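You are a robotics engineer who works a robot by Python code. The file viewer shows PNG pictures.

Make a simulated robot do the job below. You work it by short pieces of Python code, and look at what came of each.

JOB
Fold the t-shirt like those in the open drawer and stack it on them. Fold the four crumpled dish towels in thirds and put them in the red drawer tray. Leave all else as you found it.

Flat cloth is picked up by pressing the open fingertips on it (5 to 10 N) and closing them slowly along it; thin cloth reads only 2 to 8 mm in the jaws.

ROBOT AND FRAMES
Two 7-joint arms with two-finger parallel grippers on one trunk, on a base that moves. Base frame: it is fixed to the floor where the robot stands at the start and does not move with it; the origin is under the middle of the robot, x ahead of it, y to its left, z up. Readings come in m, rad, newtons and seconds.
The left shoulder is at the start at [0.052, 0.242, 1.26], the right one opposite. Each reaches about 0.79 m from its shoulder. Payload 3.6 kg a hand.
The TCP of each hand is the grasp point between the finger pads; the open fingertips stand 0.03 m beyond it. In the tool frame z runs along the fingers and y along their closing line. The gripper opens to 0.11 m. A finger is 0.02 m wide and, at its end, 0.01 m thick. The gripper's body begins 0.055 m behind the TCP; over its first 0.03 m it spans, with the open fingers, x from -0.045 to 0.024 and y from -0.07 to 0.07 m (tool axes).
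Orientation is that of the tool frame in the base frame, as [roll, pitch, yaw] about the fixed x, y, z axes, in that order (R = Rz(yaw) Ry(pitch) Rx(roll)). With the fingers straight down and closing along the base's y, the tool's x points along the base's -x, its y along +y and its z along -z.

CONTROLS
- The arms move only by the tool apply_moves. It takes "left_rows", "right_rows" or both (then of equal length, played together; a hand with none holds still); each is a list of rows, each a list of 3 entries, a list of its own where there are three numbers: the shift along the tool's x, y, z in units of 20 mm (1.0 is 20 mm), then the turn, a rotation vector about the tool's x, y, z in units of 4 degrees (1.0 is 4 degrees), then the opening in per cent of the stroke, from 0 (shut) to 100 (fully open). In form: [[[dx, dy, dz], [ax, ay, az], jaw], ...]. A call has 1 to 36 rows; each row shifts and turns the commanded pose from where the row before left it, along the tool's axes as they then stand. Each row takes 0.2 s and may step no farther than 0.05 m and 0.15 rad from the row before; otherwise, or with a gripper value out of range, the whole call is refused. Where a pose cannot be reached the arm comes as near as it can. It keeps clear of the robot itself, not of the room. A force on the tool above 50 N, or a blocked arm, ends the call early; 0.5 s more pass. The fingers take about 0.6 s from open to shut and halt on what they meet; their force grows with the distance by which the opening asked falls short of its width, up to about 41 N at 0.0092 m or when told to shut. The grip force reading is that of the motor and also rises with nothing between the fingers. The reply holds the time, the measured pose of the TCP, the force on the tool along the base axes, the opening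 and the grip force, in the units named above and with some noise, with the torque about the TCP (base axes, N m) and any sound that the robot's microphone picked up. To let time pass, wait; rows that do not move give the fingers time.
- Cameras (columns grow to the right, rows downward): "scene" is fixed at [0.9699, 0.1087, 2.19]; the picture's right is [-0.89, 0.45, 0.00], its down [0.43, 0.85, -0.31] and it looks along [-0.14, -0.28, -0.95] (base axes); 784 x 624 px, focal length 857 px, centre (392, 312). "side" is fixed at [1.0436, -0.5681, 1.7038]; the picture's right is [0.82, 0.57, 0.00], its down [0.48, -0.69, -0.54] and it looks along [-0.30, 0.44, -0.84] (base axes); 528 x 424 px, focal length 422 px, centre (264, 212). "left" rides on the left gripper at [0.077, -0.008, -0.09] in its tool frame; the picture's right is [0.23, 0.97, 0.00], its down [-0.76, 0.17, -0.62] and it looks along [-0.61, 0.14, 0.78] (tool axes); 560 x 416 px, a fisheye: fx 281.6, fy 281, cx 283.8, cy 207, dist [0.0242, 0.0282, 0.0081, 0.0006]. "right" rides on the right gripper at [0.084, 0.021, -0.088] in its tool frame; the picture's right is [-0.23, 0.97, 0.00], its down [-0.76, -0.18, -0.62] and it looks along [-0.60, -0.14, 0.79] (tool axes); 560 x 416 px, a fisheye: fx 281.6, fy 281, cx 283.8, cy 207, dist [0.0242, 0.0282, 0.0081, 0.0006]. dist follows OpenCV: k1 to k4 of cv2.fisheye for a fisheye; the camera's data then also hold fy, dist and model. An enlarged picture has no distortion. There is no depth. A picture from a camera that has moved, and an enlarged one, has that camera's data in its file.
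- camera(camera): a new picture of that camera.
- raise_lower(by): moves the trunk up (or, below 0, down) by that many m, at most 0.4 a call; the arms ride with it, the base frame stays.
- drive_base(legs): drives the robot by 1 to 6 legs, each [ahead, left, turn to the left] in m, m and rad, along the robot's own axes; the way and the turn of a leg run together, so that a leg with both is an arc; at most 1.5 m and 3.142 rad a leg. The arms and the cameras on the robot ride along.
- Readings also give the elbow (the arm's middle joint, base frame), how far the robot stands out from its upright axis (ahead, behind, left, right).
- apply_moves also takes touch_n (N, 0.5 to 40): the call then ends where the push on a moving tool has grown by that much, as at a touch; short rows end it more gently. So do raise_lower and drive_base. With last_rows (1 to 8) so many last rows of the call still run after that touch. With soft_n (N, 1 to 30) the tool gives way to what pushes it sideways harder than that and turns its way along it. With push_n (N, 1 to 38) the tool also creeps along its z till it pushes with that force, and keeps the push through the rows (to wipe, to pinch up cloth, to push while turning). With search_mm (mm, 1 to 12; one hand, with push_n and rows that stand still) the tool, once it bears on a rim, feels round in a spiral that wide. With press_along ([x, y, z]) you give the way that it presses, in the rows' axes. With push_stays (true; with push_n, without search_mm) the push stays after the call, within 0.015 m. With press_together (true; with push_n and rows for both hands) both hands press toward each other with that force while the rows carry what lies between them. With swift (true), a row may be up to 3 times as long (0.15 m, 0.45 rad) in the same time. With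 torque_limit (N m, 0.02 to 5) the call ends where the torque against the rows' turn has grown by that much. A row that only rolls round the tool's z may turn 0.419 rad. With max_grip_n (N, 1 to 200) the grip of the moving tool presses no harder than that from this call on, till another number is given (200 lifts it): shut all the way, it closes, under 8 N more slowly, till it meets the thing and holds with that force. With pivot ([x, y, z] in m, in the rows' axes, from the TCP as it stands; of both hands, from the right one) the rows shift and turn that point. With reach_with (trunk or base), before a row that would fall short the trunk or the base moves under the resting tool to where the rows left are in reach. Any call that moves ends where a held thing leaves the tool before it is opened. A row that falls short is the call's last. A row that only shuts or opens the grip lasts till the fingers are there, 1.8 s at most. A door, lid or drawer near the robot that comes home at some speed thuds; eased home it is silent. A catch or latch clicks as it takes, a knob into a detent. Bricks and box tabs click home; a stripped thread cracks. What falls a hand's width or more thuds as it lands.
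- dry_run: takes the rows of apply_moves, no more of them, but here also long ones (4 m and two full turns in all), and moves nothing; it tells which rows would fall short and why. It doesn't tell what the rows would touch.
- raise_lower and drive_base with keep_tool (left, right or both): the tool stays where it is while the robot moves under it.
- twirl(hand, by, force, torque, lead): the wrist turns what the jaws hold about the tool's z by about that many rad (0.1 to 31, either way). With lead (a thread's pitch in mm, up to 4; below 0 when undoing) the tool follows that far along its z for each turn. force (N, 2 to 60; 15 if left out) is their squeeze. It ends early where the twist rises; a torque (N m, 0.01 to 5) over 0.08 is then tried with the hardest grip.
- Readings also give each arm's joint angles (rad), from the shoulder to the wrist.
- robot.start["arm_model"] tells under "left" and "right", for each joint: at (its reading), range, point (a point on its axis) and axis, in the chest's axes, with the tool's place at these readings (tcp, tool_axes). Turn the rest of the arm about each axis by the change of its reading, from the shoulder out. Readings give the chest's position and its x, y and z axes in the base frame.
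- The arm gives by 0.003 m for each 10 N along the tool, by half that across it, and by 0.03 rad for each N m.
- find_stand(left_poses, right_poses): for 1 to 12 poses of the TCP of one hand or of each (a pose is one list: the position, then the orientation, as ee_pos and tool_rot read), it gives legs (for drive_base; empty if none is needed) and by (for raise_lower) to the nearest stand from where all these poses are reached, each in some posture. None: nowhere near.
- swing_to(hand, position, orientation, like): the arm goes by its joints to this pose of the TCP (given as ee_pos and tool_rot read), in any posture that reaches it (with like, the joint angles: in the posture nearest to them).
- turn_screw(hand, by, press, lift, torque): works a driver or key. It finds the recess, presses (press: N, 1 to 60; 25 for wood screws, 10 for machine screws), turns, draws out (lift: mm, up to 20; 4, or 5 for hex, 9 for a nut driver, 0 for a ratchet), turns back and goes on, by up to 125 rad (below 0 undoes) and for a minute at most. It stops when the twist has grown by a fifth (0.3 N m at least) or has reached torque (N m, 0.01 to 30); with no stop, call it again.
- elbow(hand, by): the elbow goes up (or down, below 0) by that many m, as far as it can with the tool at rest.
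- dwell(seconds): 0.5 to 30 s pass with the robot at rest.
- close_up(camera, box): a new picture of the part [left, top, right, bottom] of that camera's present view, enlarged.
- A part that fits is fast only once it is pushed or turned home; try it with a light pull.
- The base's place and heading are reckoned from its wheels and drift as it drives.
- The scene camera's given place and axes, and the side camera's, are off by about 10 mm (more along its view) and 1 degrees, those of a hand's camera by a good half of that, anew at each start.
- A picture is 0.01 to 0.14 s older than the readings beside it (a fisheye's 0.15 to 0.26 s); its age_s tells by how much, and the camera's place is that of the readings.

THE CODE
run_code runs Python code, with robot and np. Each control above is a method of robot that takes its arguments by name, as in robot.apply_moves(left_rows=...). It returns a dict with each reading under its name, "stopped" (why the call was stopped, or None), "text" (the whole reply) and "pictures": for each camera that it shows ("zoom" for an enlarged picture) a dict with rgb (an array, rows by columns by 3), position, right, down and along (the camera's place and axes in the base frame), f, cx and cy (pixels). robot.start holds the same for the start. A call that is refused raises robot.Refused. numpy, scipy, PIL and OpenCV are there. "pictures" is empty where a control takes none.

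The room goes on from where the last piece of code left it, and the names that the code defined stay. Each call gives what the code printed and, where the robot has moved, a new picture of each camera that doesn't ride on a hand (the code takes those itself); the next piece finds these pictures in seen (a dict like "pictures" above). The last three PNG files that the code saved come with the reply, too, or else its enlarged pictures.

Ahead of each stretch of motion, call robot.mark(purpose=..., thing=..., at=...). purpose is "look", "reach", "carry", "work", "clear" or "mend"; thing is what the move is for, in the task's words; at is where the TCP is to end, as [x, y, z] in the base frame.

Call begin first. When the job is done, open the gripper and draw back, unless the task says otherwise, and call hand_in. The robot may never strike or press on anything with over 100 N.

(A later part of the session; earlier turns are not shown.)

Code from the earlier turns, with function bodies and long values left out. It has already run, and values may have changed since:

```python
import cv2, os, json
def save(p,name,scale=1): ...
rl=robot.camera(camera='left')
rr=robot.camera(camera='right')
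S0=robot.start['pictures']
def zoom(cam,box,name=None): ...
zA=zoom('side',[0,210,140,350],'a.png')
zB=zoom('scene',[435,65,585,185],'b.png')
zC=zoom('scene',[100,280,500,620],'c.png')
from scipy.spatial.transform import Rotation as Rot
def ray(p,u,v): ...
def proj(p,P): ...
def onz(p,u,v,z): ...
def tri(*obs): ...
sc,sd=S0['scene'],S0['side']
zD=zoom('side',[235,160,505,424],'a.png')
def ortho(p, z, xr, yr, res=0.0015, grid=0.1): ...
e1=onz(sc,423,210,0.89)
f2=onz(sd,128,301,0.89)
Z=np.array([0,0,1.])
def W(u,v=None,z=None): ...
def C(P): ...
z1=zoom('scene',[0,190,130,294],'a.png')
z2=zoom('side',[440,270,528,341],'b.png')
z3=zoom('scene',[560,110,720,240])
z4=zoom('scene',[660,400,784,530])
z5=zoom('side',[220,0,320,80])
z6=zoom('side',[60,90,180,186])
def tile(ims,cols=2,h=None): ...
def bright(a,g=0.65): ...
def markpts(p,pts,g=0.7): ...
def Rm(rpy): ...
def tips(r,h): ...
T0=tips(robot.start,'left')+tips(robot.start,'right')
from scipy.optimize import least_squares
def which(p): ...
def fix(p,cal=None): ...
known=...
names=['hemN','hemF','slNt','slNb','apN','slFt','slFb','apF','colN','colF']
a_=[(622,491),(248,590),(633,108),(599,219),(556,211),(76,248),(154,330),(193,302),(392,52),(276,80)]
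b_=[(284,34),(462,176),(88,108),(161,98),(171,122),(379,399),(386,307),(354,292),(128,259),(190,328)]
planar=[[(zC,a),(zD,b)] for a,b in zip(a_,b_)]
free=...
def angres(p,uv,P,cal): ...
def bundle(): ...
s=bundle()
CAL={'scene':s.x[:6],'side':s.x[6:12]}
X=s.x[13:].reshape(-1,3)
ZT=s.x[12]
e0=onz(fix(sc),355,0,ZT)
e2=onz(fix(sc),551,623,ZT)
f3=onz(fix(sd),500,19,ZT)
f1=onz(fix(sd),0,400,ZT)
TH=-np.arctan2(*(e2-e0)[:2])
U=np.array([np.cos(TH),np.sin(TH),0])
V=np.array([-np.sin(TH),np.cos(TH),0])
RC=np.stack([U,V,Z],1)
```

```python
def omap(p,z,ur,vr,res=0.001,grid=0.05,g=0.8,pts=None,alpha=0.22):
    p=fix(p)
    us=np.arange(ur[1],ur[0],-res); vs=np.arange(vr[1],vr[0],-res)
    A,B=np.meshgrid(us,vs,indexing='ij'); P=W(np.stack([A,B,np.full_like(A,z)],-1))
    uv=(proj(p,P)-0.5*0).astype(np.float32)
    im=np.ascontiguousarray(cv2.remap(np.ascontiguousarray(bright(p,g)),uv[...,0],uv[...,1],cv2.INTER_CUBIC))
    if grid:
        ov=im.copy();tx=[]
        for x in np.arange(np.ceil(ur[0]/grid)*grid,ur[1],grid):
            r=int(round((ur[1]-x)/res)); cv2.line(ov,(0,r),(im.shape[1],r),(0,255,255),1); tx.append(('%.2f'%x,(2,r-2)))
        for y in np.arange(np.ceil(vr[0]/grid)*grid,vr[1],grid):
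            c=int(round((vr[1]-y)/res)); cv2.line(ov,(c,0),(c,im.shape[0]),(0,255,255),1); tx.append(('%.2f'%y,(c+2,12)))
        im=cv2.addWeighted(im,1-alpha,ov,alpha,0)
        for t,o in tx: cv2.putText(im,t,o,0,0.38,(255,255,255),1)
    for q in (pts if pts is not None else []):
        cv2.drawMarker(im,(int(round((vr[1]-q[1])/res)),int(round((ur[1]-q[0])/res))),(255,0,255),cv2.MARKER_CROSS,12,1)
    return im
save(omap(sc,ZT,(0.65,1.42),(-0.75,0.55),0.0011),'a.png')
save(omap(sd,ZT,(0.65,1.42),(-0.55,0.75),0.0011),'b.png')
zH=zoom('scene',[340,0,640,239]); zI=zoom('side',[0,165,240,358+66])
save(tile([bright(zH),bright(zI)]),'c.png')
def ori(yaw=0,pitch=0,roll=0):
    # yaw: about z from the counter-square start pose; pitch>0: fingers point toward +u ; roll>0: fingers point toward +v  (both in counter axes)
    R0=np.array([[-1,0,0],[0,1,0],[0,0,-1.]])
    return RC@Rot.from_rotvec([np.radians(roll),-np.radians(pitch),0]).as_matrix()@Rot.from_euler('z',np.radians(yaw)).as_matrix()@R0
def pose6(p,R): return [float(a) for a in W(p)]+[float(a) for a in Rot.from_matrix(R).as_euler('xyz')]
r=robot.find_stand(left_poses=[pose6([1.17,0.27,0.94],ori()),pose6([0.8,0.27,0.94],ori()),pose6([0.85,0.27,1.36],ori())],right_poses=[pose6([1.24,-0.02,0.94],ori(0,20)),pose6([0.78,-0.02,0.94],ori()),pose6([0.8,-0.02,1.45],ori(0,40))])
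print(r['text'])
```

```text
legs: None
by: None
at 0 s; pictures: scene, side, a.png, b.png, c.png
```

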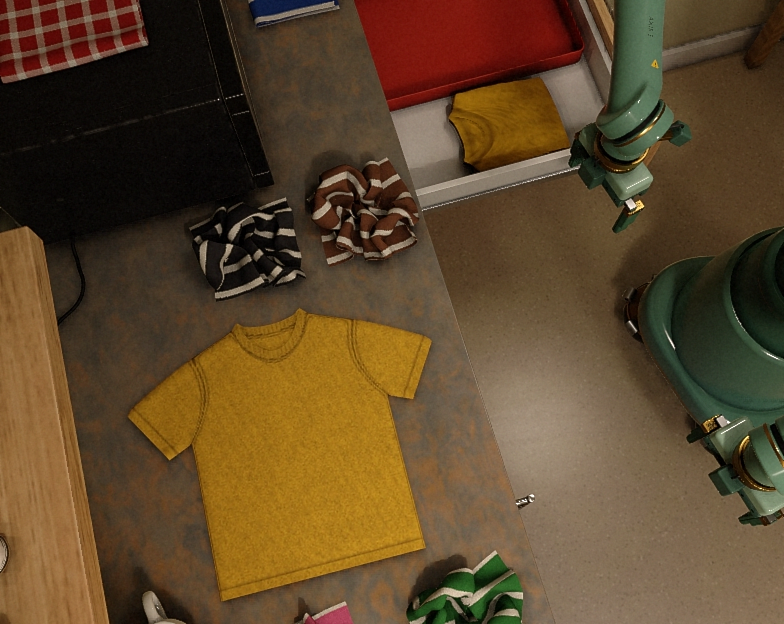

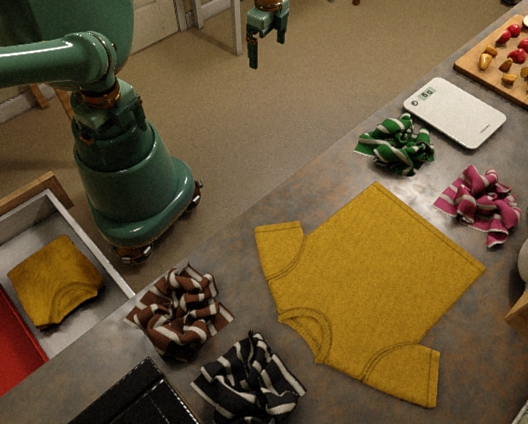

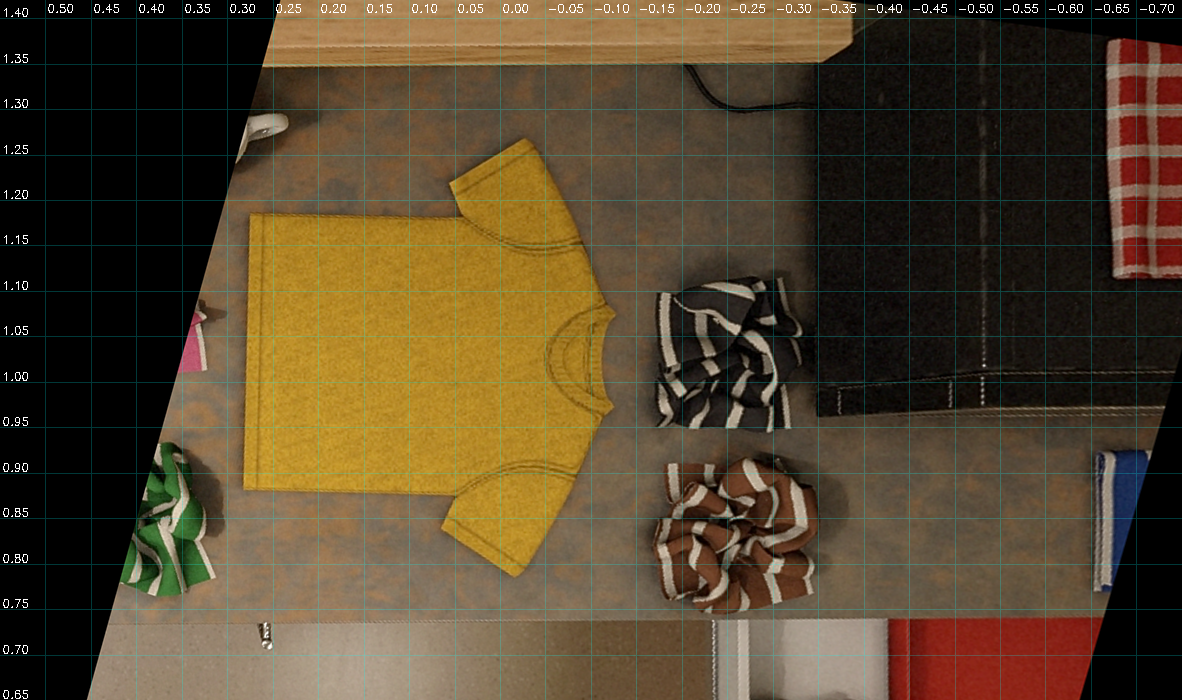

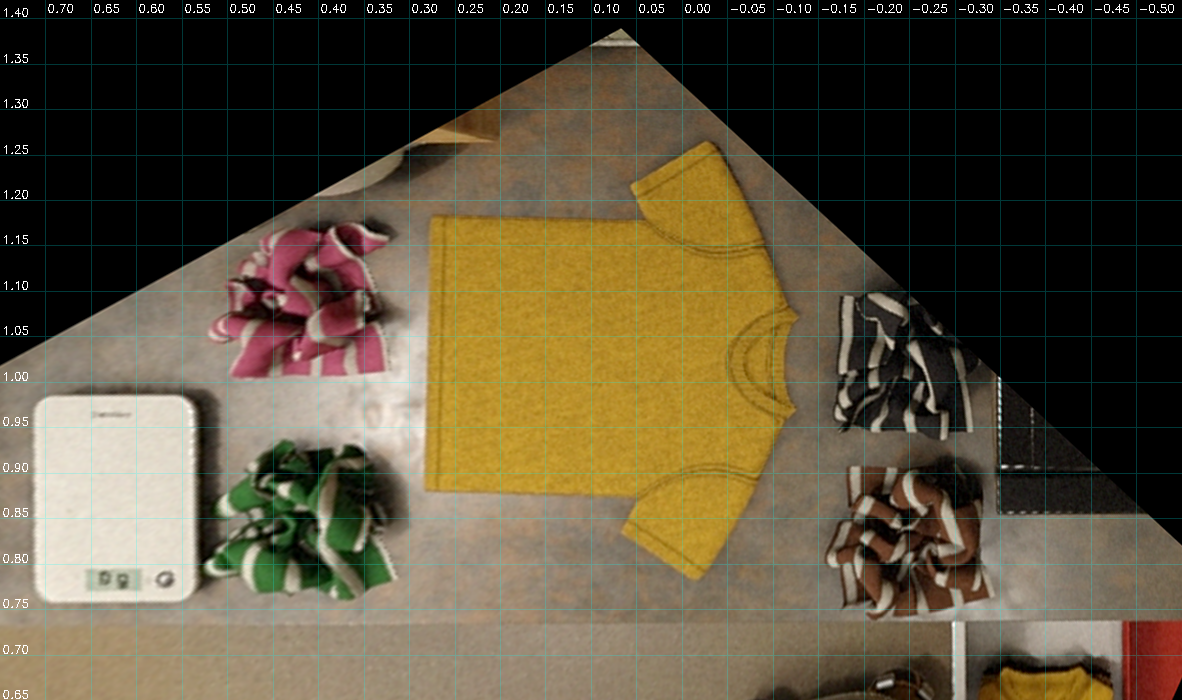

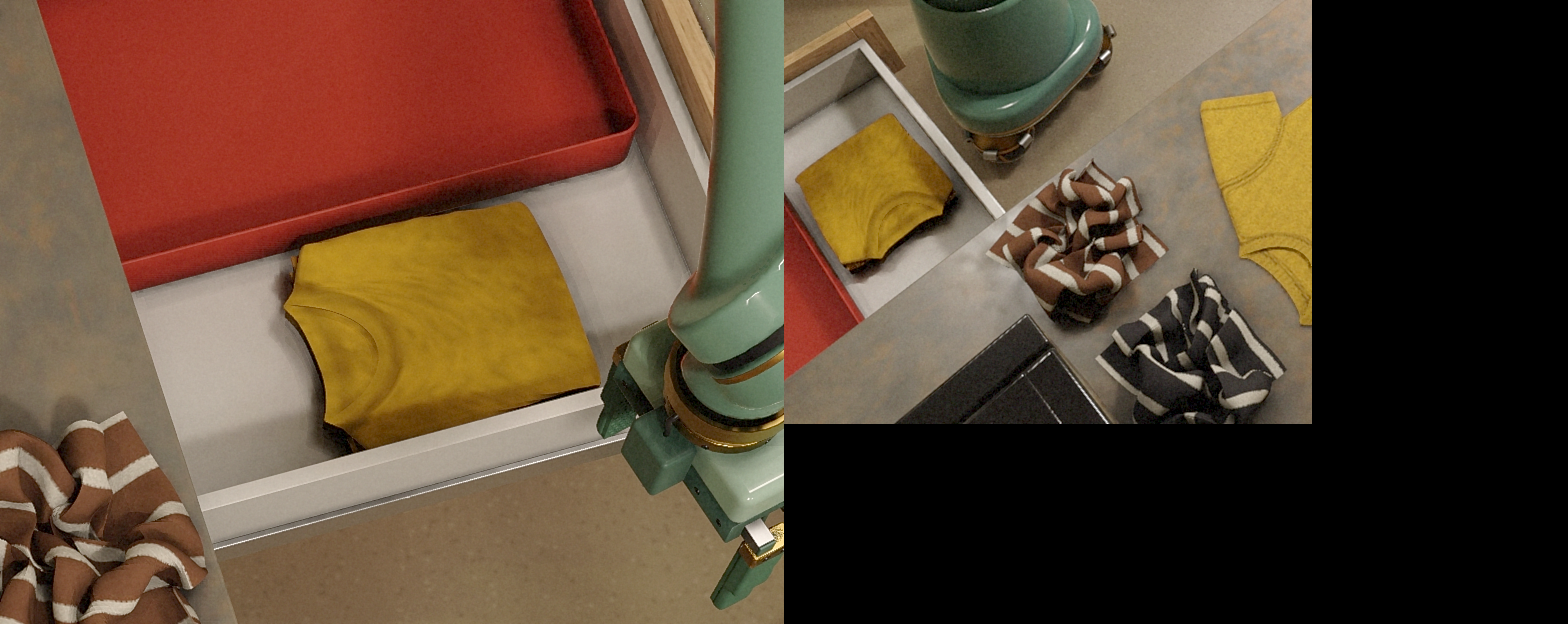

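```python
AM=robot.start['arm_model']
def fk(h,q,pts=False):
    m=AM[h];R=np.eye(3);t=np.zeros(3);P=[];A=[]
    for i in range(7):
        a=np.array(m['axis'][i]);a/=np.linalg.norm(a);p=np.array(m['point'][i])
        P.append(R@p+t);A.append(R@a)
        Ri=Rot.from_rotvec(a*(q[i]-m['at'][i])).as_matrix()
        t=R@(p-Ri@p)+t;R=R@Ri
    T=R@np.array(m['tcp'])+t; Rt=R@np.array(m['tool_axes']).T
    return (T,Rt,np.array(P),np.array(A)) if pts else (T,Rt)
Rc0=np.array(robot.start['chest axes']).T; pc0=np.array(robot.start['chest position'])
for h in('left','right'):
    T,Rt=fk(h,robot.start[h+'_joint angles']); print(Rc0@T+pc0,Rot.from_matrix(Rc0@Rt).as_euler('xyz'))
    P=np.array(AM[h]['point']);print(np.linalg.norm(np.diff(P,axis=0),axis=1),np.linalg.norm(P[5]-AM[h]['tcp']))
def ik(h,T,Rt,q0,it=80):
    q=np.array(q0,float);rg=np.array(AM[h]['range'])
    for _ in range(it):
        t,R,P,A=fk(h,q,True);e=np.r_[T-t,0.2*Rot.from_matrix(Rt@R.T).as_rotvec()]
        if np.linalg.norm(e)<3e-4: break
        J=np.vstack([np.cross(A,t-P).T,0.2*A.T])
        dq=J.T@np.linalg.solve(J@J.T+2e-4*np.eye(6),e); dq*=min(1,0.3/np.abs(dq).max())
        q=np.clip(q+dq,rg[:,0]+0.02,rg[:,1]-0.02)
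    return q,np.linalg.norm(e)
def reach(h,p,R,stand,dz=0,q0=None):
    Rb=Rot.from_euler('z',TH+np.radians(stand[2])).as_matrix(); pb=W(stand[0],stand[1],0)
    Rc=Rb@Rc0;pc=pb+Rb@pc0+dz*Z
    return ik(h,Rc.T@(W(p)-pc),Rc.T@R,q0 if q0 is not None else AM[h]['at'])
for dz in(-0.1,0,0.1):
  for pit in(0,20,35):
    out=[]
    for z in(0.94,1.1,1.35,1.45):
        us=[u for u in np.arange(0.7,1.4,0.03) if reach('right',[u,0.0,z],ori(0,pit),(0.45,0.12,0),dz)[1]<0.002]
        out.append((z,round(min(us),2),round(max(us),2)) if us else None)
    print(dz,pit,out)
for P in ([1.2,0.0,0.94],[0.9,0,0.94],[0.8,0,1.45],[0.5,-0.65,0.82]):
    print(P,robot.find_stand(right_poses=[pose6(P,ori())])['text'])
```

```text
[0.5376 0.1909 1.0577] [ 3.1396  0.0009 -3.1356]
[0.0681 0.0935 0.2204 0.0967 0.1959 0.055 ] 0.18996315432209476
[ 0.4572 -0.241   1.0604] [ 3.1381 -0.0051 -3.1387]
[0.0681 0.0936 0.2203 0.0967 0.1958 0.055 ] 0.18996752354020938
-0.1 0 [(0.94, np.float64(0.73), np.float64(1.03)), (1.1, np.float64(0.7), np.float64(1.0)), (1.35, np.float64(0.7), np.float64(0.76)), None]
-0.1 20 [(0.94, np.float64(0.79), np.float64(1.12)), (1.1, np.float64(0.76), np.float64(1.09)), (1.35, np.float64(0.7), np.float64(0.88)), None]
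-0.1 35 [(0.94, np.float64(0.82), np.float64(1.18)), (1.1, np.float64(0.82), np.float64(1.18)), (1.35, np.float64(0.7), np.float64(1.0)), (1.45, np.float64(0.7), np.float64(0.82))]
0 0 [(0.94, np.float64(0.7), np.float64(1.03)), (1.1, np.float64(0.73), np.float64(1.03)), (1.35, np.float64(0.7), np.float64(0.88)), (1.45, np.float64(0.7), np.float64(0.76))]
0 20 [(0.94, np.float64(0.73), np.float64(1.12)), (1.1, np.float64(0.79), np.float64(1.12)), (1.35, np.float64(0.7), np.float64(1.0)), (1.45, np.float64(0.7), np.float64(0.88))]
0 35 [(0.94, np.float64(0.91), np.float64(1.18)), (1.1, np.float64(0.85), np.float64(1.18)), (1.35, np.float64(0.7), np.float64(1.09)), (1.45, np.float64(0.7), np.float64(1.0))]
0.1 0 [(0.94, np.float64(0.7), np.float64(1.03)), (1.1, np.float64(0.73), np.float64(1.03)), (1.35, np.float64(0.7), np.float64(0.97)), (1.45, np.float64(0.7), np.float64(0.88))]
0.1 20 [(0.94, np.float64(0.82), np.float64(1.09)), (1.1, np.float64(0.79), np.float64(1.12)), (1.35, np.float64(0.7), np.float64(1.09)), (1.45, np.float64(0.7), np.float64(1.0))]
0.1 35 [(0.94, np.float64(0.97), np.float64(1.12)), (1.1, np.float64(0.85), np.float64(1.18)), (1.35, np.float64(0.79), np.float64(1.15)), (1.45, np.float64(0.7), np.float64(1.09))]
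[1.2, 0.0, 0.94] legs: [[0.45, -0.075, 0.0], [0.0, 0.0, 0.524]]
by: -0.3
[0.9, 0, 0.94] legs: [[0.375, 0.0, 0.0]]
by: 0.0
[0.8, 0, 1.45] legs: [[0.375, 0.0, 0.0]]
by: 0.1
[0.5, -0.65, 0.82] legs: [[0.075, -0.15, 0.0]]
by: 0.0
at 0 s; pictures: scene, side
```

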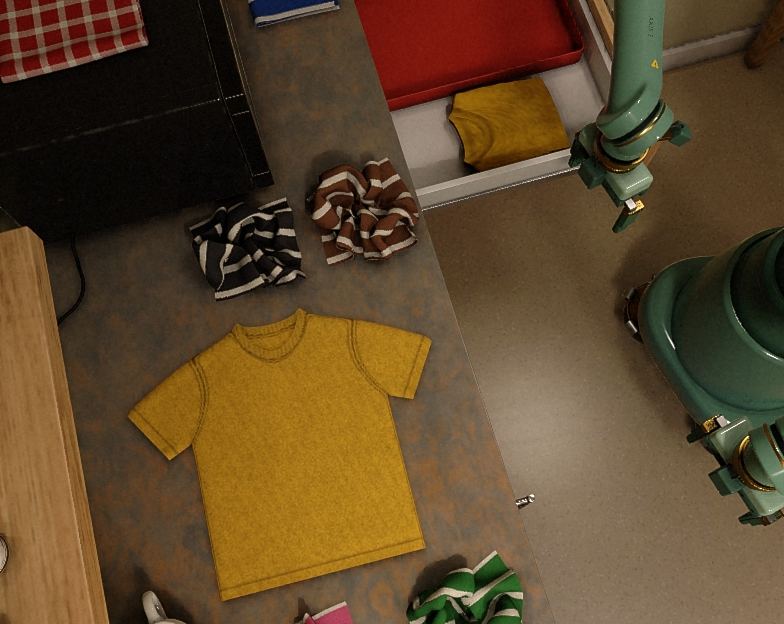

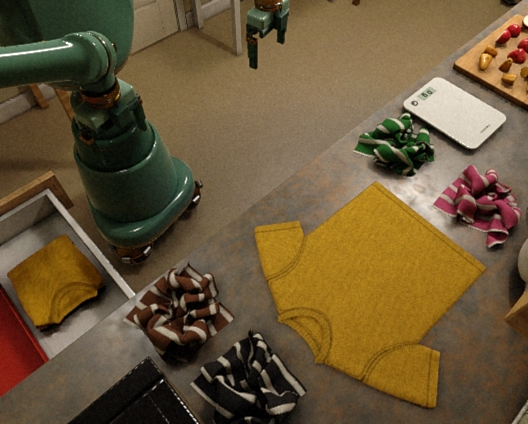

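```python
zJ=zoom('scene',[540,200,784,470])
save(tile([omap(sc,0.10,(-0.4,0.5),(-0.45,0.45),0.0015,0.1),omap(sd,0.10,(-0.4,0.5),(-0.45,0.45),0.0015,0.1)]),'a.png')
L0=rl['pictures']['left'];R0=rr['pictures']['right']
print('handle top',C(tri((fix(sc),532,498),(R0,738/1.5,316/1.5),(L0,270/1.5,311/1.5))[0]))
print('handle bot',C(tri((R0,636/1.5,203/1.5),(L0,331/1.5,184/1.5))[0]))
print('door top corner',C(tri((R0,757/1.5,358/1.5),(L0,291/1.5,359/1.5))[0]))
print('door bot corner',C(tri((R0,582/1.5,152/1.5),(L0,368/1.5,145/1.5))[0]))
print('drawer corner',C(tri((fix(zI),863-784,41),(fix(sd),47,188))[0]) if 0 else C(onz(fix(zI),79,41,0.845)),C(onz(fix(zI),85,10,0.87)))
save(tile([omap(R0,0.80,(0.25,0.8),(-0.9,-0.25),0.001),omap(zH,0.80,(0.25,0.8),(-0.9,-0.25),0.001),omap(zI,0.80,(0.25,0.8),(-0.9,-0.25),0.001)]),'b.png')
```

```text
handle top [0.6952 0.253  0.8201]
handle bot [0.6964 0.2555 0.4824]
door top corner [0.7346 0.2904 0.8458]
door bot corner [0.7264 0.2897 0.0861]
drawer corner [ 0.3209 -0.3007  0.845 ] [ 0.2966 -0.2668  0.87  ]
at 0 s; pictures: a.png, b.png
```

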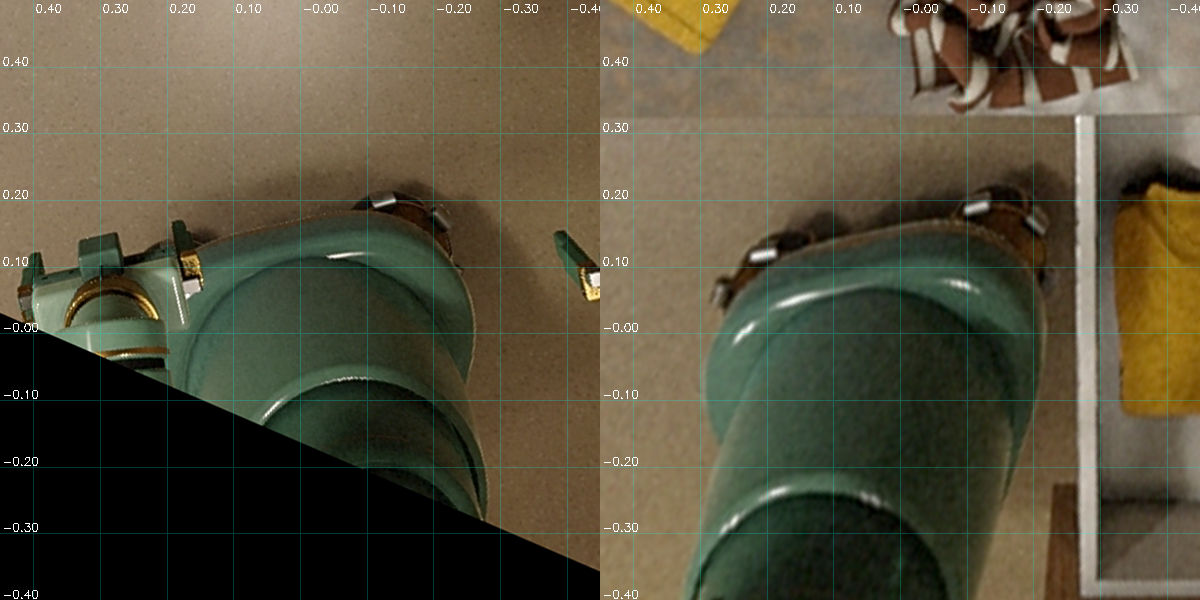

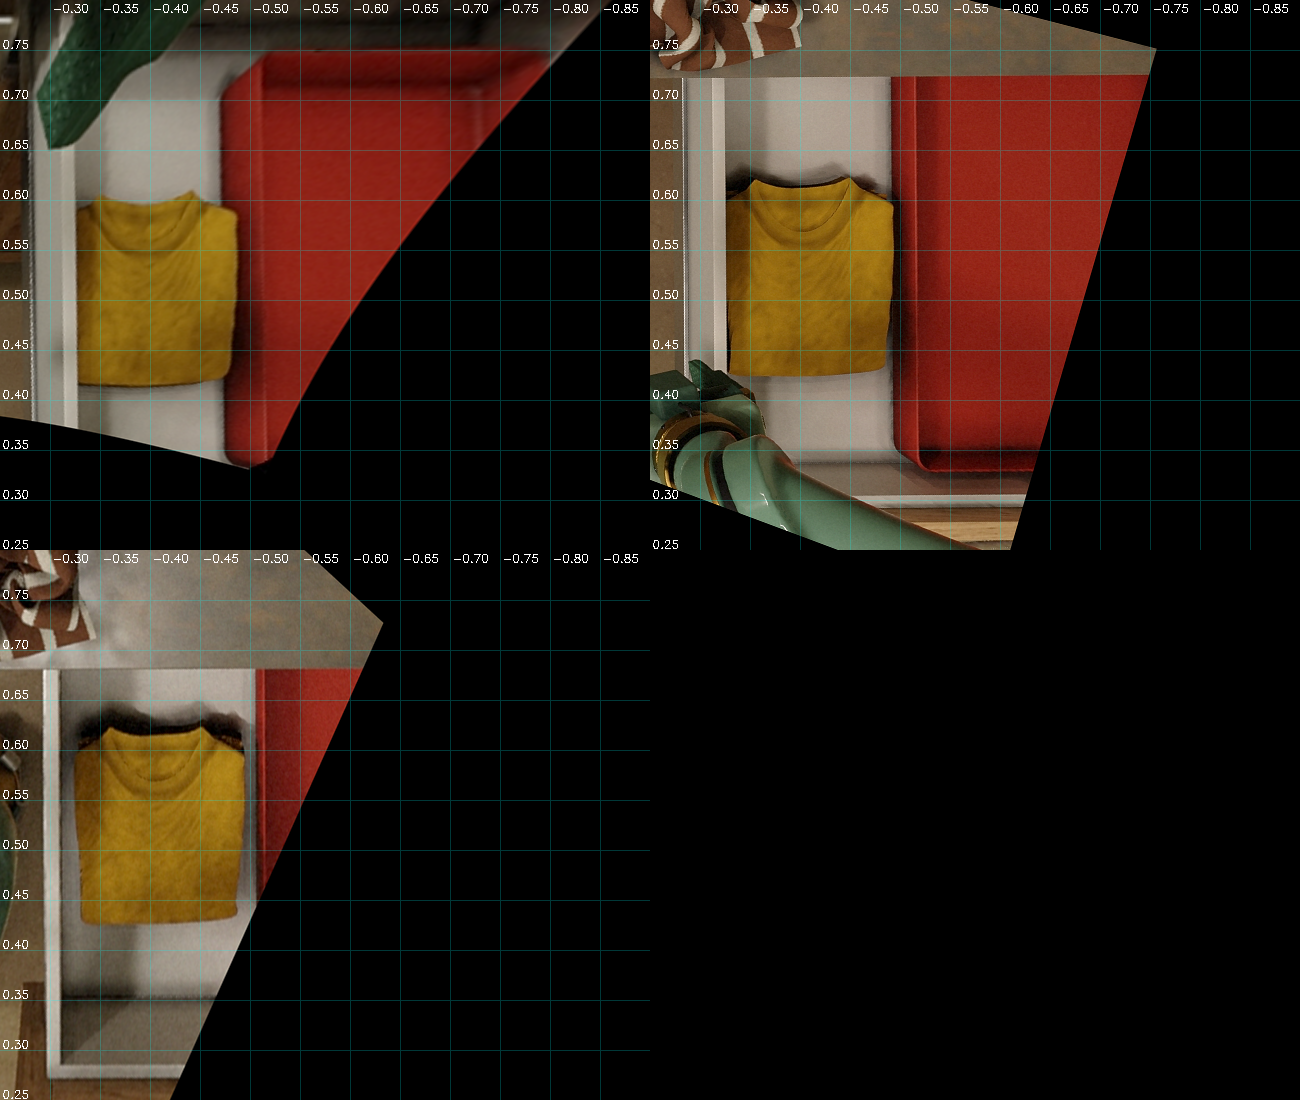

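```python
ST=dict(robot.start)
def upd(r):
    global ST
    for k,v in r.items():
        if k not in('pictures',): ST[k]=v
    return r
OFF=np.zeros(3)   # odometry frame -> true counter frame offset (true = told + OFF), in counter axes
def cur(h):
    return C(np.array(ST[h+'_ee_pos']))+OFF, Rm(ST[h+'_tool_rot'])
def stand():
    x,y,t=ST['robot x, y, heading']; c=C([x,y,0])+OFF; return c[0],c[1],np.degrees(t-TH)
def show(r=None):
    r=r or ST
    print('t',r['time_s'],'stopped:',r.get('stopped'),'stand',np.round(stand(),3),'chest z',ST['chest position'][2])
    for h in('left','right'):
        p,R=cur(h); print(' ',h,'tcp',p,'tip',p+0.03*C(R[:,2]),'dir',np.round(C(R[:,2]),2),'open',ST[h+'_opening'],'grip',ST[h+'_grip_force'],'F',np.round(C(ST[h+'_contact_force']),1),'elb',np.round(C(ST[h+'_elbow']),2))
def leg_to(u,v,deg,frm=None):
    x,y,t=frm or ST['robot x, y, heading']; P=W(np.array([u,v,0])-OFF); dt=TH+np.radians(deg)-t
    d=Rot.from_euler('z',-t).apply(P-np.array([x,y,0]))[:2]
    if abs(dt)>1e-6:
        M=np.array([[np.sin(dt),np.cos(dt)-1],[1-np.cos(dt),np.sin(dt)]])/dt; d=np.linalg.solve(M,d)
    return [float(d[0]),float(d[1]),float(dt)]
lg=leg_to(0.51,0.11,0); print(lg)
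robot.mark(purpose='reach',thing='t-shirt',at=[float(a) for a in W(1.05,0.30,1.057)])
r=upd(robot.drive_base(legs=[lg])); print(r['text']); show()
```

```text
[0.5211279415849577, 0.05189652640458496, -0.22026353103919571]
time_s: 12.1
left_ee_pos: [1.0497, 0.076, 1.0565]
left_tool_rot: [3.138, -0.002, 2.941]
left_contact_force: [0.0, 0.2, 0.1]
left_torque: [0.0, 0.01, 0.0]
left_opening: 0.11
left_grip_force: 0.1
left_joint angles: [1.337, 0.524, -1.098, 1.447, 2.094, -2.314, 1.669]
left_elbow: [0.8781, 0.2998, 1.183]
right_ee_pos: [0.8822, -0.3301, 1.0593]
right_tool_rot: [3.138, -0.007, 2.939]
right_contact_force: [0.0, -0.1, 0.0]
right_torque: [0.02, -0.01, 0.0]
right_opening: 0.11
right_grip_force: 0.0
right_joint angles: [1.77, 0.874, -1.745, 1.859, -2.068, 1.766, -2.717]
right_elbow: [0.6561, -0.5092, 1.2791]
trunk travel left (down, up): [-0.375, 0.388]
robot x, y, heading: [0.4824, -0.0001, -0.205]
stands out: [0.59, 0.28, 0.45, 0.53]
chest position: [0.5158, -0.0067, 1.2616]
chest axes: [[0.9749, -0.2039, -0.0898], [0.2047, 0.9788, -0.0002], [0.0879, -0.0181, 0.996]]
stops so far: 1
stopped in leg 1: the robot was blocked (base on something outside, ahead, 0.26 m up); the commanded pose is now the measured one
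t 12.1 stopped: stopped in leg 1: the robot was blocked (base on something outside, ahead, 0.26 m up); the commanded pose is now the measured one stand [0.47  0.107 1.046] chest z 1.2616
  left tcp [1.0068 0.3065 1.0565] tip [1.0068 0.3066 1.0265] dir [-0.  0. -1.] open 0.11 grip 0.1 F [-0.   0.2  0.1] elb [0.79 0.49 1.18]
  right tcp [ 0.9334 -0.1266  1.0593] tip [ 0.9332 -0.1265  1.0293] dir [-0.01  0.   -1.  ] open 0.11 grip 0.0 F [ 0.  -0.1  0. ] elb [ 0.75 -0.35  1.28]
at 12 s; pictures: scene, side
```

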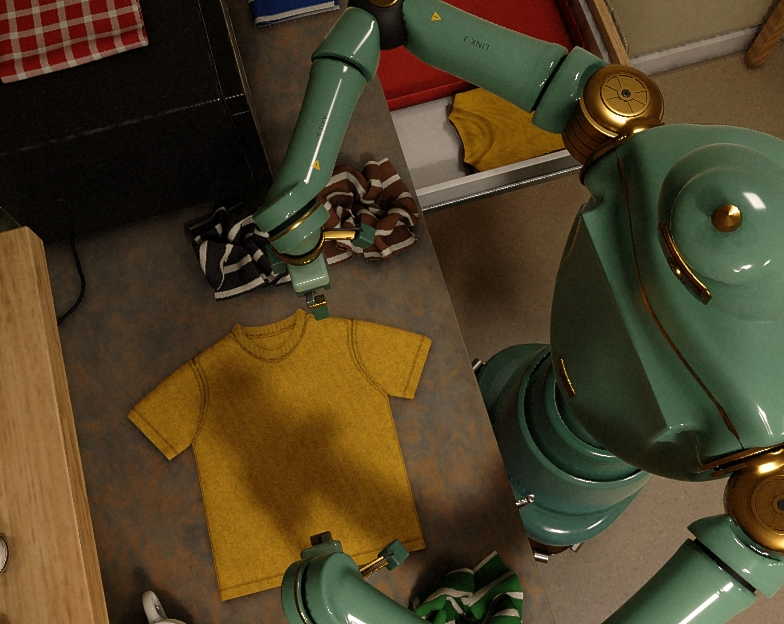

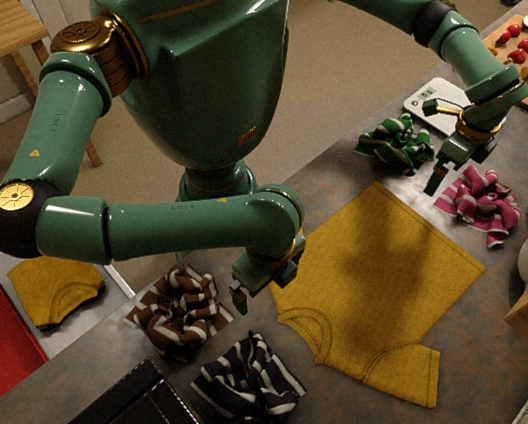

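```python
def tipsW(h):
    return [t+W(OFF) for t in tips(ST,h)]
def zoom_at(cam,P,half=0.08):
    p=fix(S0[cam]); q=proj(p,P); d=np.linalg.norm(P-p['position']); hw=max(half/d*p['f'],p['rgb'].shape[1]/12.)
    H,Wd=p['rgb'].shape[:2]; hh=hw*H/Wd
    x0=np.clip(q[0]-hw,0,Wd-2*hw); y0=np.clip(q[1]-hh,0,H-2*hh)
    return fix(zoom(cam,[int(x0),int(y0),int(x0+2*hw),int(y0+2*hh)]))
def tipcheck(name='a.png'):
    global ZZ
    ZZ=[zoom_at(c,np.mean(tipsW(h),0),0.11) for c in('scene','side') for h in('left','right')]
    save(tile([markpts(z,tipsW('left')+tipsW('right')) for z in ZZ])[:1048],name)
tipcheck()
def hand(h):
    p=dict(robot.camera(camera=h)['pictures'][h]); p['position']=p['position']+W(OFF); return p
hl,hr=hand('left'),hand('right')
save(tile([bright(hl),bright(hr)]),'b.png',1.4)
SH={n:C(P) for n,P in zip(names,X)}
save(tile([omap(hl,ZT,(0.7,1.3),(-0.2,0.45),0.001,pts=list(SH.values())),omap(hr,ZT,(0.7,1.3),(-0.35,0.3),0.001,pts=list(SH.values()))]),'c.png')
```

```text
at 12 s; pictures: a.png, b.png, c.png
```

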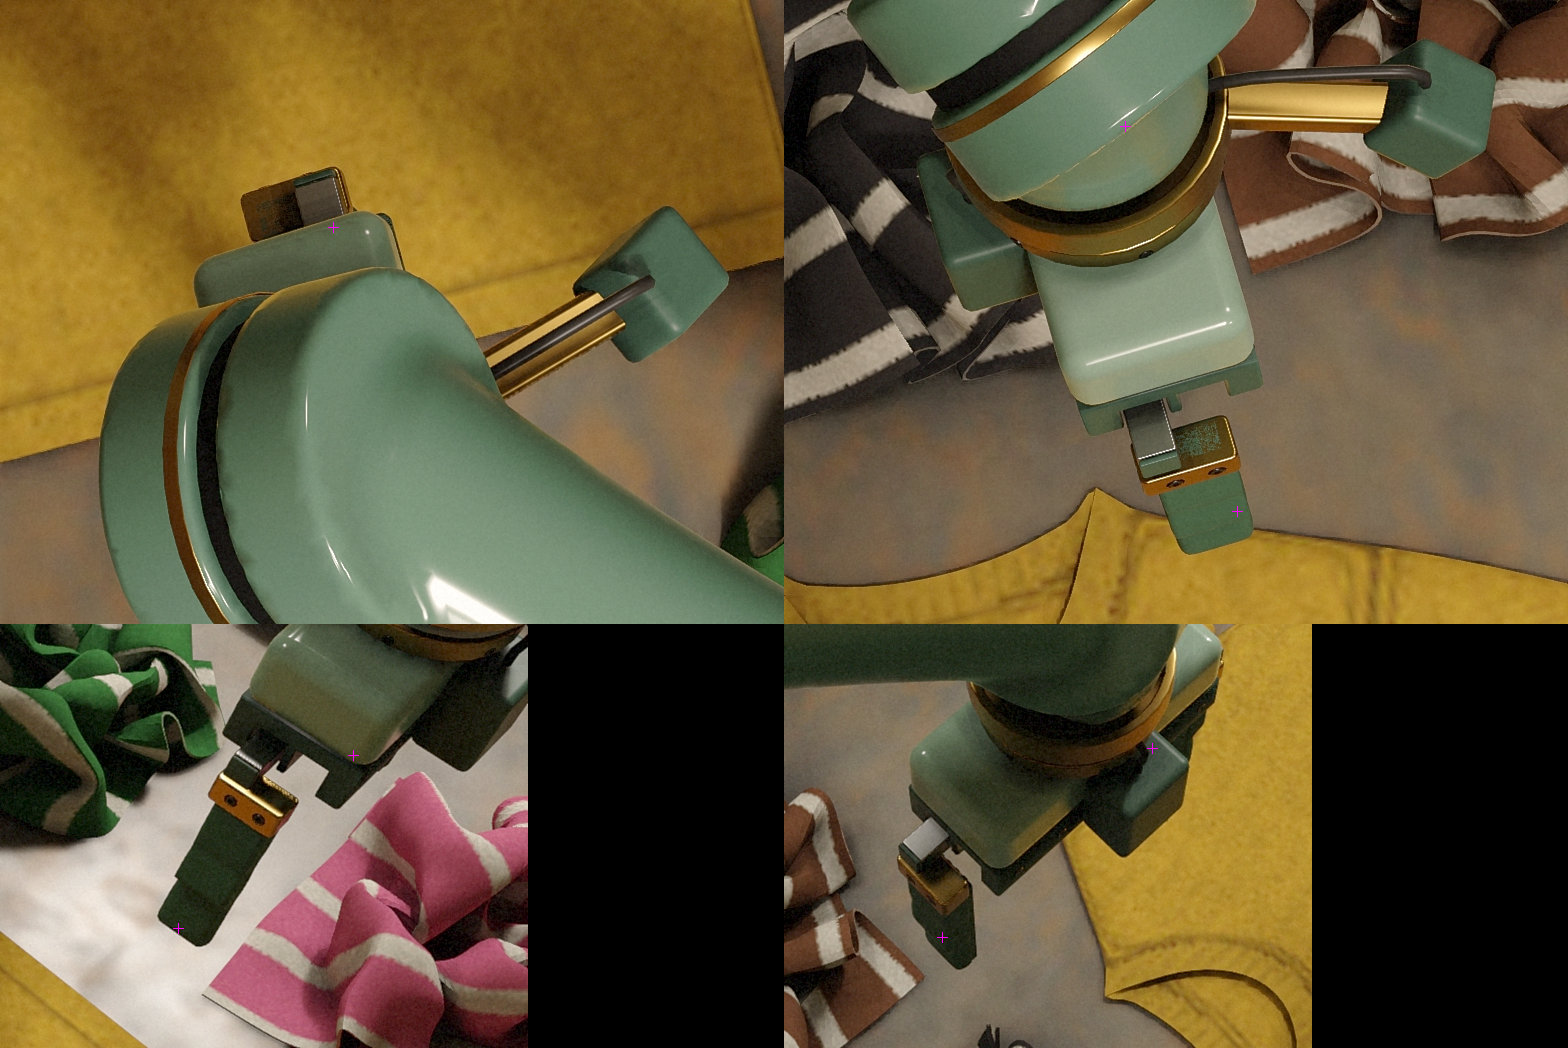

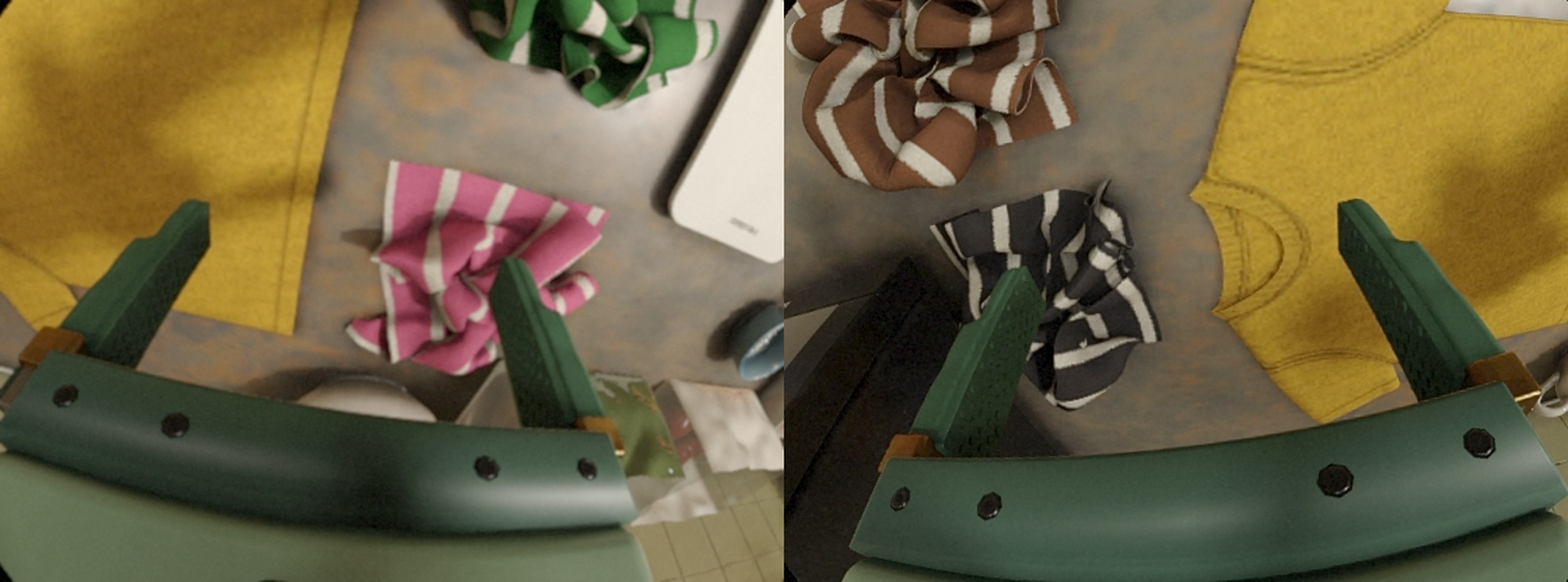

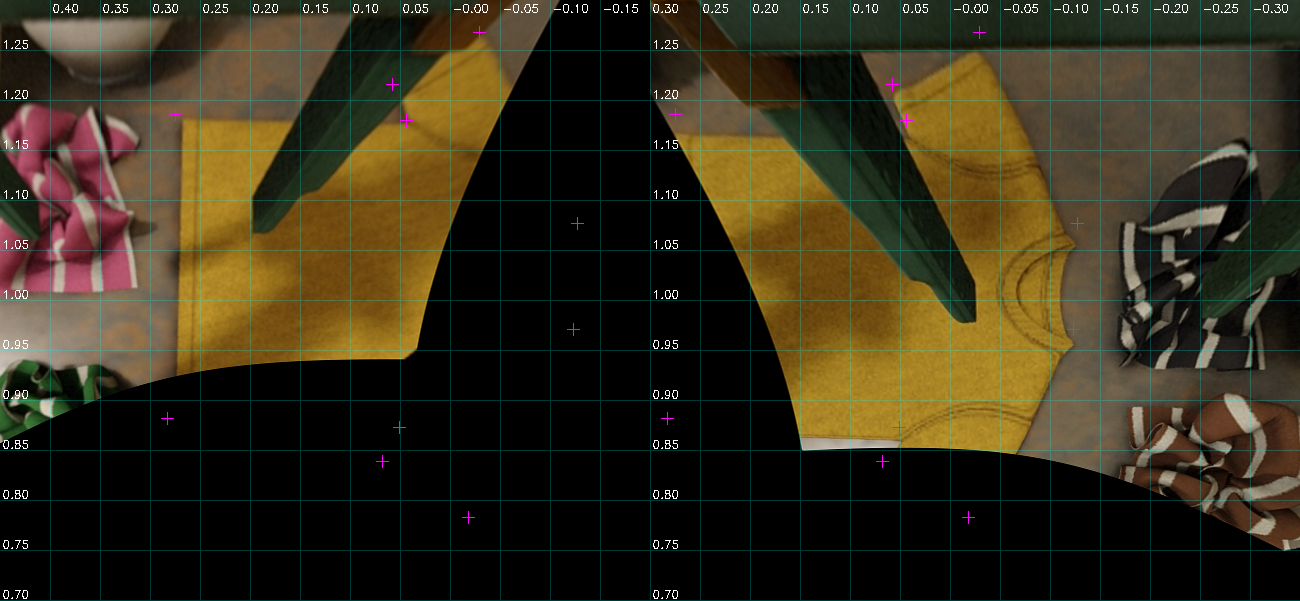

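```python
# told (odometry) -> true : P_true = Rz(g2)(P-c)+c+(g0,g1,0), c = fixed pivot near the stand
PIV=W(0.47,0.11,0)
def Gm(g): return Rot.from_euler('z',g[2]).as_matrix()
def toT(P,g): return (np.asarray(P,float)-PIV)@Gm(g).T+PIV+np.array([g[0],g[1],0])
def toO(P,g): return (np.asarray(P,float)-PIV-np.array([g[0],g[1],0]))@Gm(g)+PIV
def handraw(h):
    r=robot.camera(camera=h); p=dict(r['pictures'][h]); p['hand']=h; p['tool']=Rm(ST[h+'_tool_rot']); return p
def handfix(p,g,hc):
    k=hc[p['hand']]; Rt=p['tool']; R=Gm(g)@Rt@Rot.from_rotvec(k[3:]).as_matrix()@Rt.T; q=dict(p)
    q['position']=toT(p['position']+Rt@k[:3],g)
    for a in('right','down','along'): q[a]=R@p[a]
    q['fixed']=True
    return q
for p,h in((hl,'left'),(hr,'right')): p['hand']=h;p['tool']=Rm(ST[h+'_tool_rot'])
def unfix(q):
    c='scene' if q['rgb'].shape[1]==784 else 'side'; p=dict(q)
    for a in('position','right','down','along'): p[a]=S0[c][a]
    p.pop('fixed',None); return p
KN=[(p,uv,P,None) for p,uv,P in known]
tl,tr=tips(ST,'left'),tips(ST,'right')
KN+=[(unfix(ZZ[1]),(434,545),tr[1],0),(unfix(ZZ[2]),(183,311),tl[0],0),(unfix(ZZ[3]),(174,337),tr[0],0)]
s_=1.4
HO=[(hl,(293/s_,335/s_),1,0),(hl,(76/s_,289/s_),7,0),(hr,((1191-784)/s_,193/s_),8,0),(hr,((1213-784)/s_,312/s_),9,0),(hr,((1323-784)/s_,422/s_),5,0),(hr,((1447-784)/s_,12/s_),4,0),(hr,((1399-784)/s_,385/s_),6,0)]
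ZOBS=[]
def bundle2(nE=1):
    X0=[tri(*[(fix(p),*uv) for p,uv in o])[0] for o in planar+free]
    x0=np.r_[CAL['scene'],CAL['side'],ZT,np.zeros(12),np.zeros(3*nE),np.ravel(X0)]
    def un(x): return {'scene':x[:6],'side':x[6:12]},x[12],{'left':x[13:19],'right':x[19:25]},x[25:25+3*nE].reshape(-1,3),x[25+3*nE:].reshape(-1,3)
    def res(x):
        cal,zt,hc,G,X=un(x);r=[]
        for c in cal:
            t=cal[c][:3];al=S0[c]['along'];r+=[(t-al*(t@al))/0.008,[t@al/0.015],cal[c][3:]/0.014]
        for h in hc: r+=[hc[h][:3]/0.005,hc[h][3:]/0.008]
        r.append(G/np.array([0.03,0.03,0.04]))
        for p,uv,P,e in KN:
            P=P if e is None else toT(P,G[e]); r.append(angres(p,uv,P,cal)*np.linalg.norm(P-p['position'])/0.003)
        for i,o in enumerate(planar+free):
            for p,uv in o: r.append(angres(p,uv,X[i],cal)/(0.0008 if i<len(planar) else 0.002))
            if i<len(planar): r.append([(X[i,2]-zt)/0.001])
        for p,uv,i,e in HO: r.append((proj(handfix(p,G[e],hc),X[i])-uv)/1.5)
        for z in ZOBS: r.append([(z-zt)/0.003])
        return np.concatenate([np.ravel(a) for a in r])
    s=least_squares(res,x0); print('chi2',2*s.cost,len(s.fun)); return un(s.x)
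cal,zt,HC,GG,X=bundle2(); print(cal,zt,HC,GG,C([GG[0][0],GG[0][1],0]))
for n,P in zip(names+['shelf','c1','c2','st1','st2'],X): print(n,C(P))
for p,uv,P,e in KN:
    P=P if e is None else toT(P,GG[e]); print(np.round(angres(p,uv,P,cal)*np.linalg.norm(P-p['position'])*1000,1),end=' ')
```

```text
chi2 83.96870102375111 135
{'scene': array([-0.0002,  0.0019,  0.0201, -0.0001, -0.0186, -0.023 ]), 'side': array([-0.0045, -0.005 ,  0.0128,  0.0079, -0.0049, -0.0038])} 0.9127169215911968 {'left': array([ 0.0103,  0.0025, -0.0087,  0.0002,  0.0005,  0.0101]), 'right': array([-0.0062, -0.0027, -0.004 ,  0.0048, -0.001 ,  0.0044])} [[ 0.0044 -0.0047  0.0101]] [ 0.0053 -0.0036  0.    ]
hemN [0.8824 0.2824 0.9123]
hemF [1.1858 0.274  0.9115]
slNt [ 0.7827 -0.018   0.9134]
slNb [0.8385 0.0673 0.9133]
apN [0.8733 0.0507 0.9127]
slFt [ 1.2679 -0.0295  0.9121]
slFb [1.2162 0.0573 0.9137]
apF [1.1807 0.0444 0.9134]
colN [ 0.9711 -0.1237  0.9127]
colF [ 1.0763 -0.1269  0.9119]
shelf [ 1.1934 -0.1085  1.3829]
c1 [ 0.619  -0.4539  0.7932]
c2 [ 0.6177 -0.3601  0.7901]
st1 [ 0.4282 -0.488   0.7899]
st2 [ 0.4236 -0.3315  0.7935]
[ 2.2 -0.7] [ 1.2 -3.2] [ 0.6 -0.2] [ 1.7 -1.9] [5.  1.1] [3.1 1.5] [-0.7 -0.3] [-1.4  0.7] [-1.3 -5.7] [ 2.7 -1.5] [ 0.2 -4. ]
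at 12 s; pictures: none, as the robot has not moved
```

```python
from scipy.interpolate import PchipInterpolator, CubicSpline
from scipy.spatial.transform import RotationSpline, Slerp
CAL=cal; ZT=0.9127; G=GG[0].copy()
def cur(h):
    R=Gm(G)@Rm(ST[h+'_tool_rot']); return C(toT(ST[h+'_ee_pos'],G)+0.03*R[:,2]),R     # fingertip point (counter frame), R (true base axes)
def stand():
    x,y,t=ST['robot x, y, heading']; c=C(toT([x,y,0],G)); return c[0],c[1],np.degrees(t+G[2]-TH)
def tipsW(h): return [toT(t,G) for t in tips(ST,h)]
def hand(h): return handfix(handraw(h),G,HC)
def show(r=None):
    r=r or ST
    print('t',r['time_s'],'stopped:',r.get('stopped'),'stand',np.round(stand(),3),'chest z',ST['chest position'][2])
    for h in('left','right'):
        p,R=cur(h); print(' ',h,'tip',p,'dir',np.round(C(R[:,2]),2),'x',np.round(C(R[:,0]),2),'open',ST[h+'_opening'],'grip',ST[h+'_grip_force'],'F',np.round(C(ST[h+'_contact_force']),1),'elb',np.round(C(ST[h+'_elbow']),2),'q',np.round(ST[h+'_joint angles'],1))
    for l in r.get('text','').split('\n'):
        if any(w in l for w in('sound','short','thud','left the','heard','fell')): print('  !!',l)
JAW={'left':100.,'right':100.}
def traj(h,wps,start=None):
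    # wps: (row index, tip position, R or None, opening in m or None)
    p0,R0=start or cur(h); ts=[0];Ps=[p0];Rs=[R0];Js=[JAW[h] if start is None or len(start)<3 else start[2]]
    for t,p,R,j in wps:
        ts.append(t);Ps.append(np.array(p,float) if p is not None else Ps[-1]);Rs.append(R if R is not None else Rs[-1]);Js.append(j/0.11*100 if j is not None else Js[-1])
    n=np.arange(0,ts[-1]+1)
    P=PchipInterpolator(ts,np.array(Ps))(n); J=np.interp(n,ts,Js)
    RR=Slerp(ts,Rot.from_matrix(np.array(Rs)))(n).as_matrix()
    return P,RR,J
def torows(P,RR,J):
    T=W(P)-0.03*RR[:,:,2]; rows=[]
    for i in range(1,len(P)):
        d=RR[i-1].T@(T[i]-T[i-1]); a=Rot.from_matrix(RR[i-1].T@RR[i]).as_rotvec()
        rows.append([[float(x) for x in d/0.02],[float(x) for x in np.degrees(a)/4],float(np.clip(J[i],0,100))])
    return rows
def mk(left=None,right=None):
    kw={}
    for h,w in(('left',left),('right',right)):
        if w is not None: kw[h+'_rows']=torows(*traj(h,w))
    for k,rows in kw.items():
        ms=max(np.linalg.norm(r[0])*0.02 for r in rows); ma=max(np.radians(np.linalg.norm(r[1])*4) for r in rows)
        if ms>0.05 or ma>0.15: print('STEP TOO LONG',k,ms,ma)
    return kw
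def dry(left=None,right=None):
    out=[]
    kw={}
    for h,w in(('left',left),('right',right)):
        if w is not None:
            P,RR,J=traj(h,w); n=len(P)-1
            idx=np.unique(np.round(np.linspace(0,n,min(n,36)+1)).astype(int))
            kw[h+'_rows']=torows(P[idx],RR[idx],J[idx])
    r=robot.dry_run(**kw); print(r['text']); return r
def mark(purpose,thing,p,R=None):
    p=W(np.array(p,float))-0.03*(R[:,2] if R is not None else -Z); robot.mark(purpose=purpose,thing=thing,at=[float(a) for a in toO(p,G)])
def go(left=None,right=None,purpose=None,thing=None,quiet=False,**opt):
    kw=mk(left,right)
    if purpose:
        h='right' if right is not None else 'left'; P,RR,J=traj(h,right if right is not None else left); mark(purpose,thing,P[-1],RR[-1])
    n=len(next(iter(kw.values()))); k=int(np.ceil(n/36)); m=int(np.ceil(n/k))
    for i in range(0,n,m):
        r=upd(robot.apply_moves(**{a:b[i:i+m] for a,b in kw.items()},**opt))
        for a,b in kw.items(): JAW[a[:-5]]=b[i:i+m][-1][2]
        if r['stopped']: break
    if not quiet: show(r)
    return r
gL=np.array([0.903,0.268,ZT]); gR=np.array([0.816,-0.008,ZT])
up=lambda p,h: np.array([p[0],p[1],ZT+h])
Lw=[(12,up(gL,0.04),ori(-90),0.04),(14,up(gL,0.0),None,None),(26,[0.77,0.268,ZT+0.385],ori(-90,10),None),(38,[1.11,0.268,ZT+0.05],ori(-90,25),None),(42,[1.03,0.268,ZT+0.01],ori(-90,10),None)]
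Rw=[(12,up(gR,0.04),ori(90),0.04),(14,up(gR,0.0),None,None),(26,[0.77,-0.008,ZT+0.475],ori(90,10),None),(38,[1.11,-0.008,ZT+0.135],ori(90,25),None),(42,[0.95,-0.008,ZT+0.01],ori(90,0),None)]
dry(Lw,Rw);
```

```text
left hand would fall short: row 22, 23 (row 22: joint 5 at its end (1 is at the shoulder); short by 0.033 m and 0.017 rad; another posture of the arm reaches the last pose; with reach_with the robot looks for a place from which the rows are in reach)
right hand would fall short: row 10, 11, 12, 15, 16, 17, 18, 19, 20, 21, 22, 23, 24, 25, 26, 27, 28, 29, 30, 31, 32, 33, 34, 35, 36 (row 10: joint 7 at its end (1 is at the shoulder); short by 0.021 m and 0.262 rad; another posture of the arm reaches the last pose; with reach_with the robot looks for a place from which the rows are in reach)
at 12 s; pictures: scene, side
```

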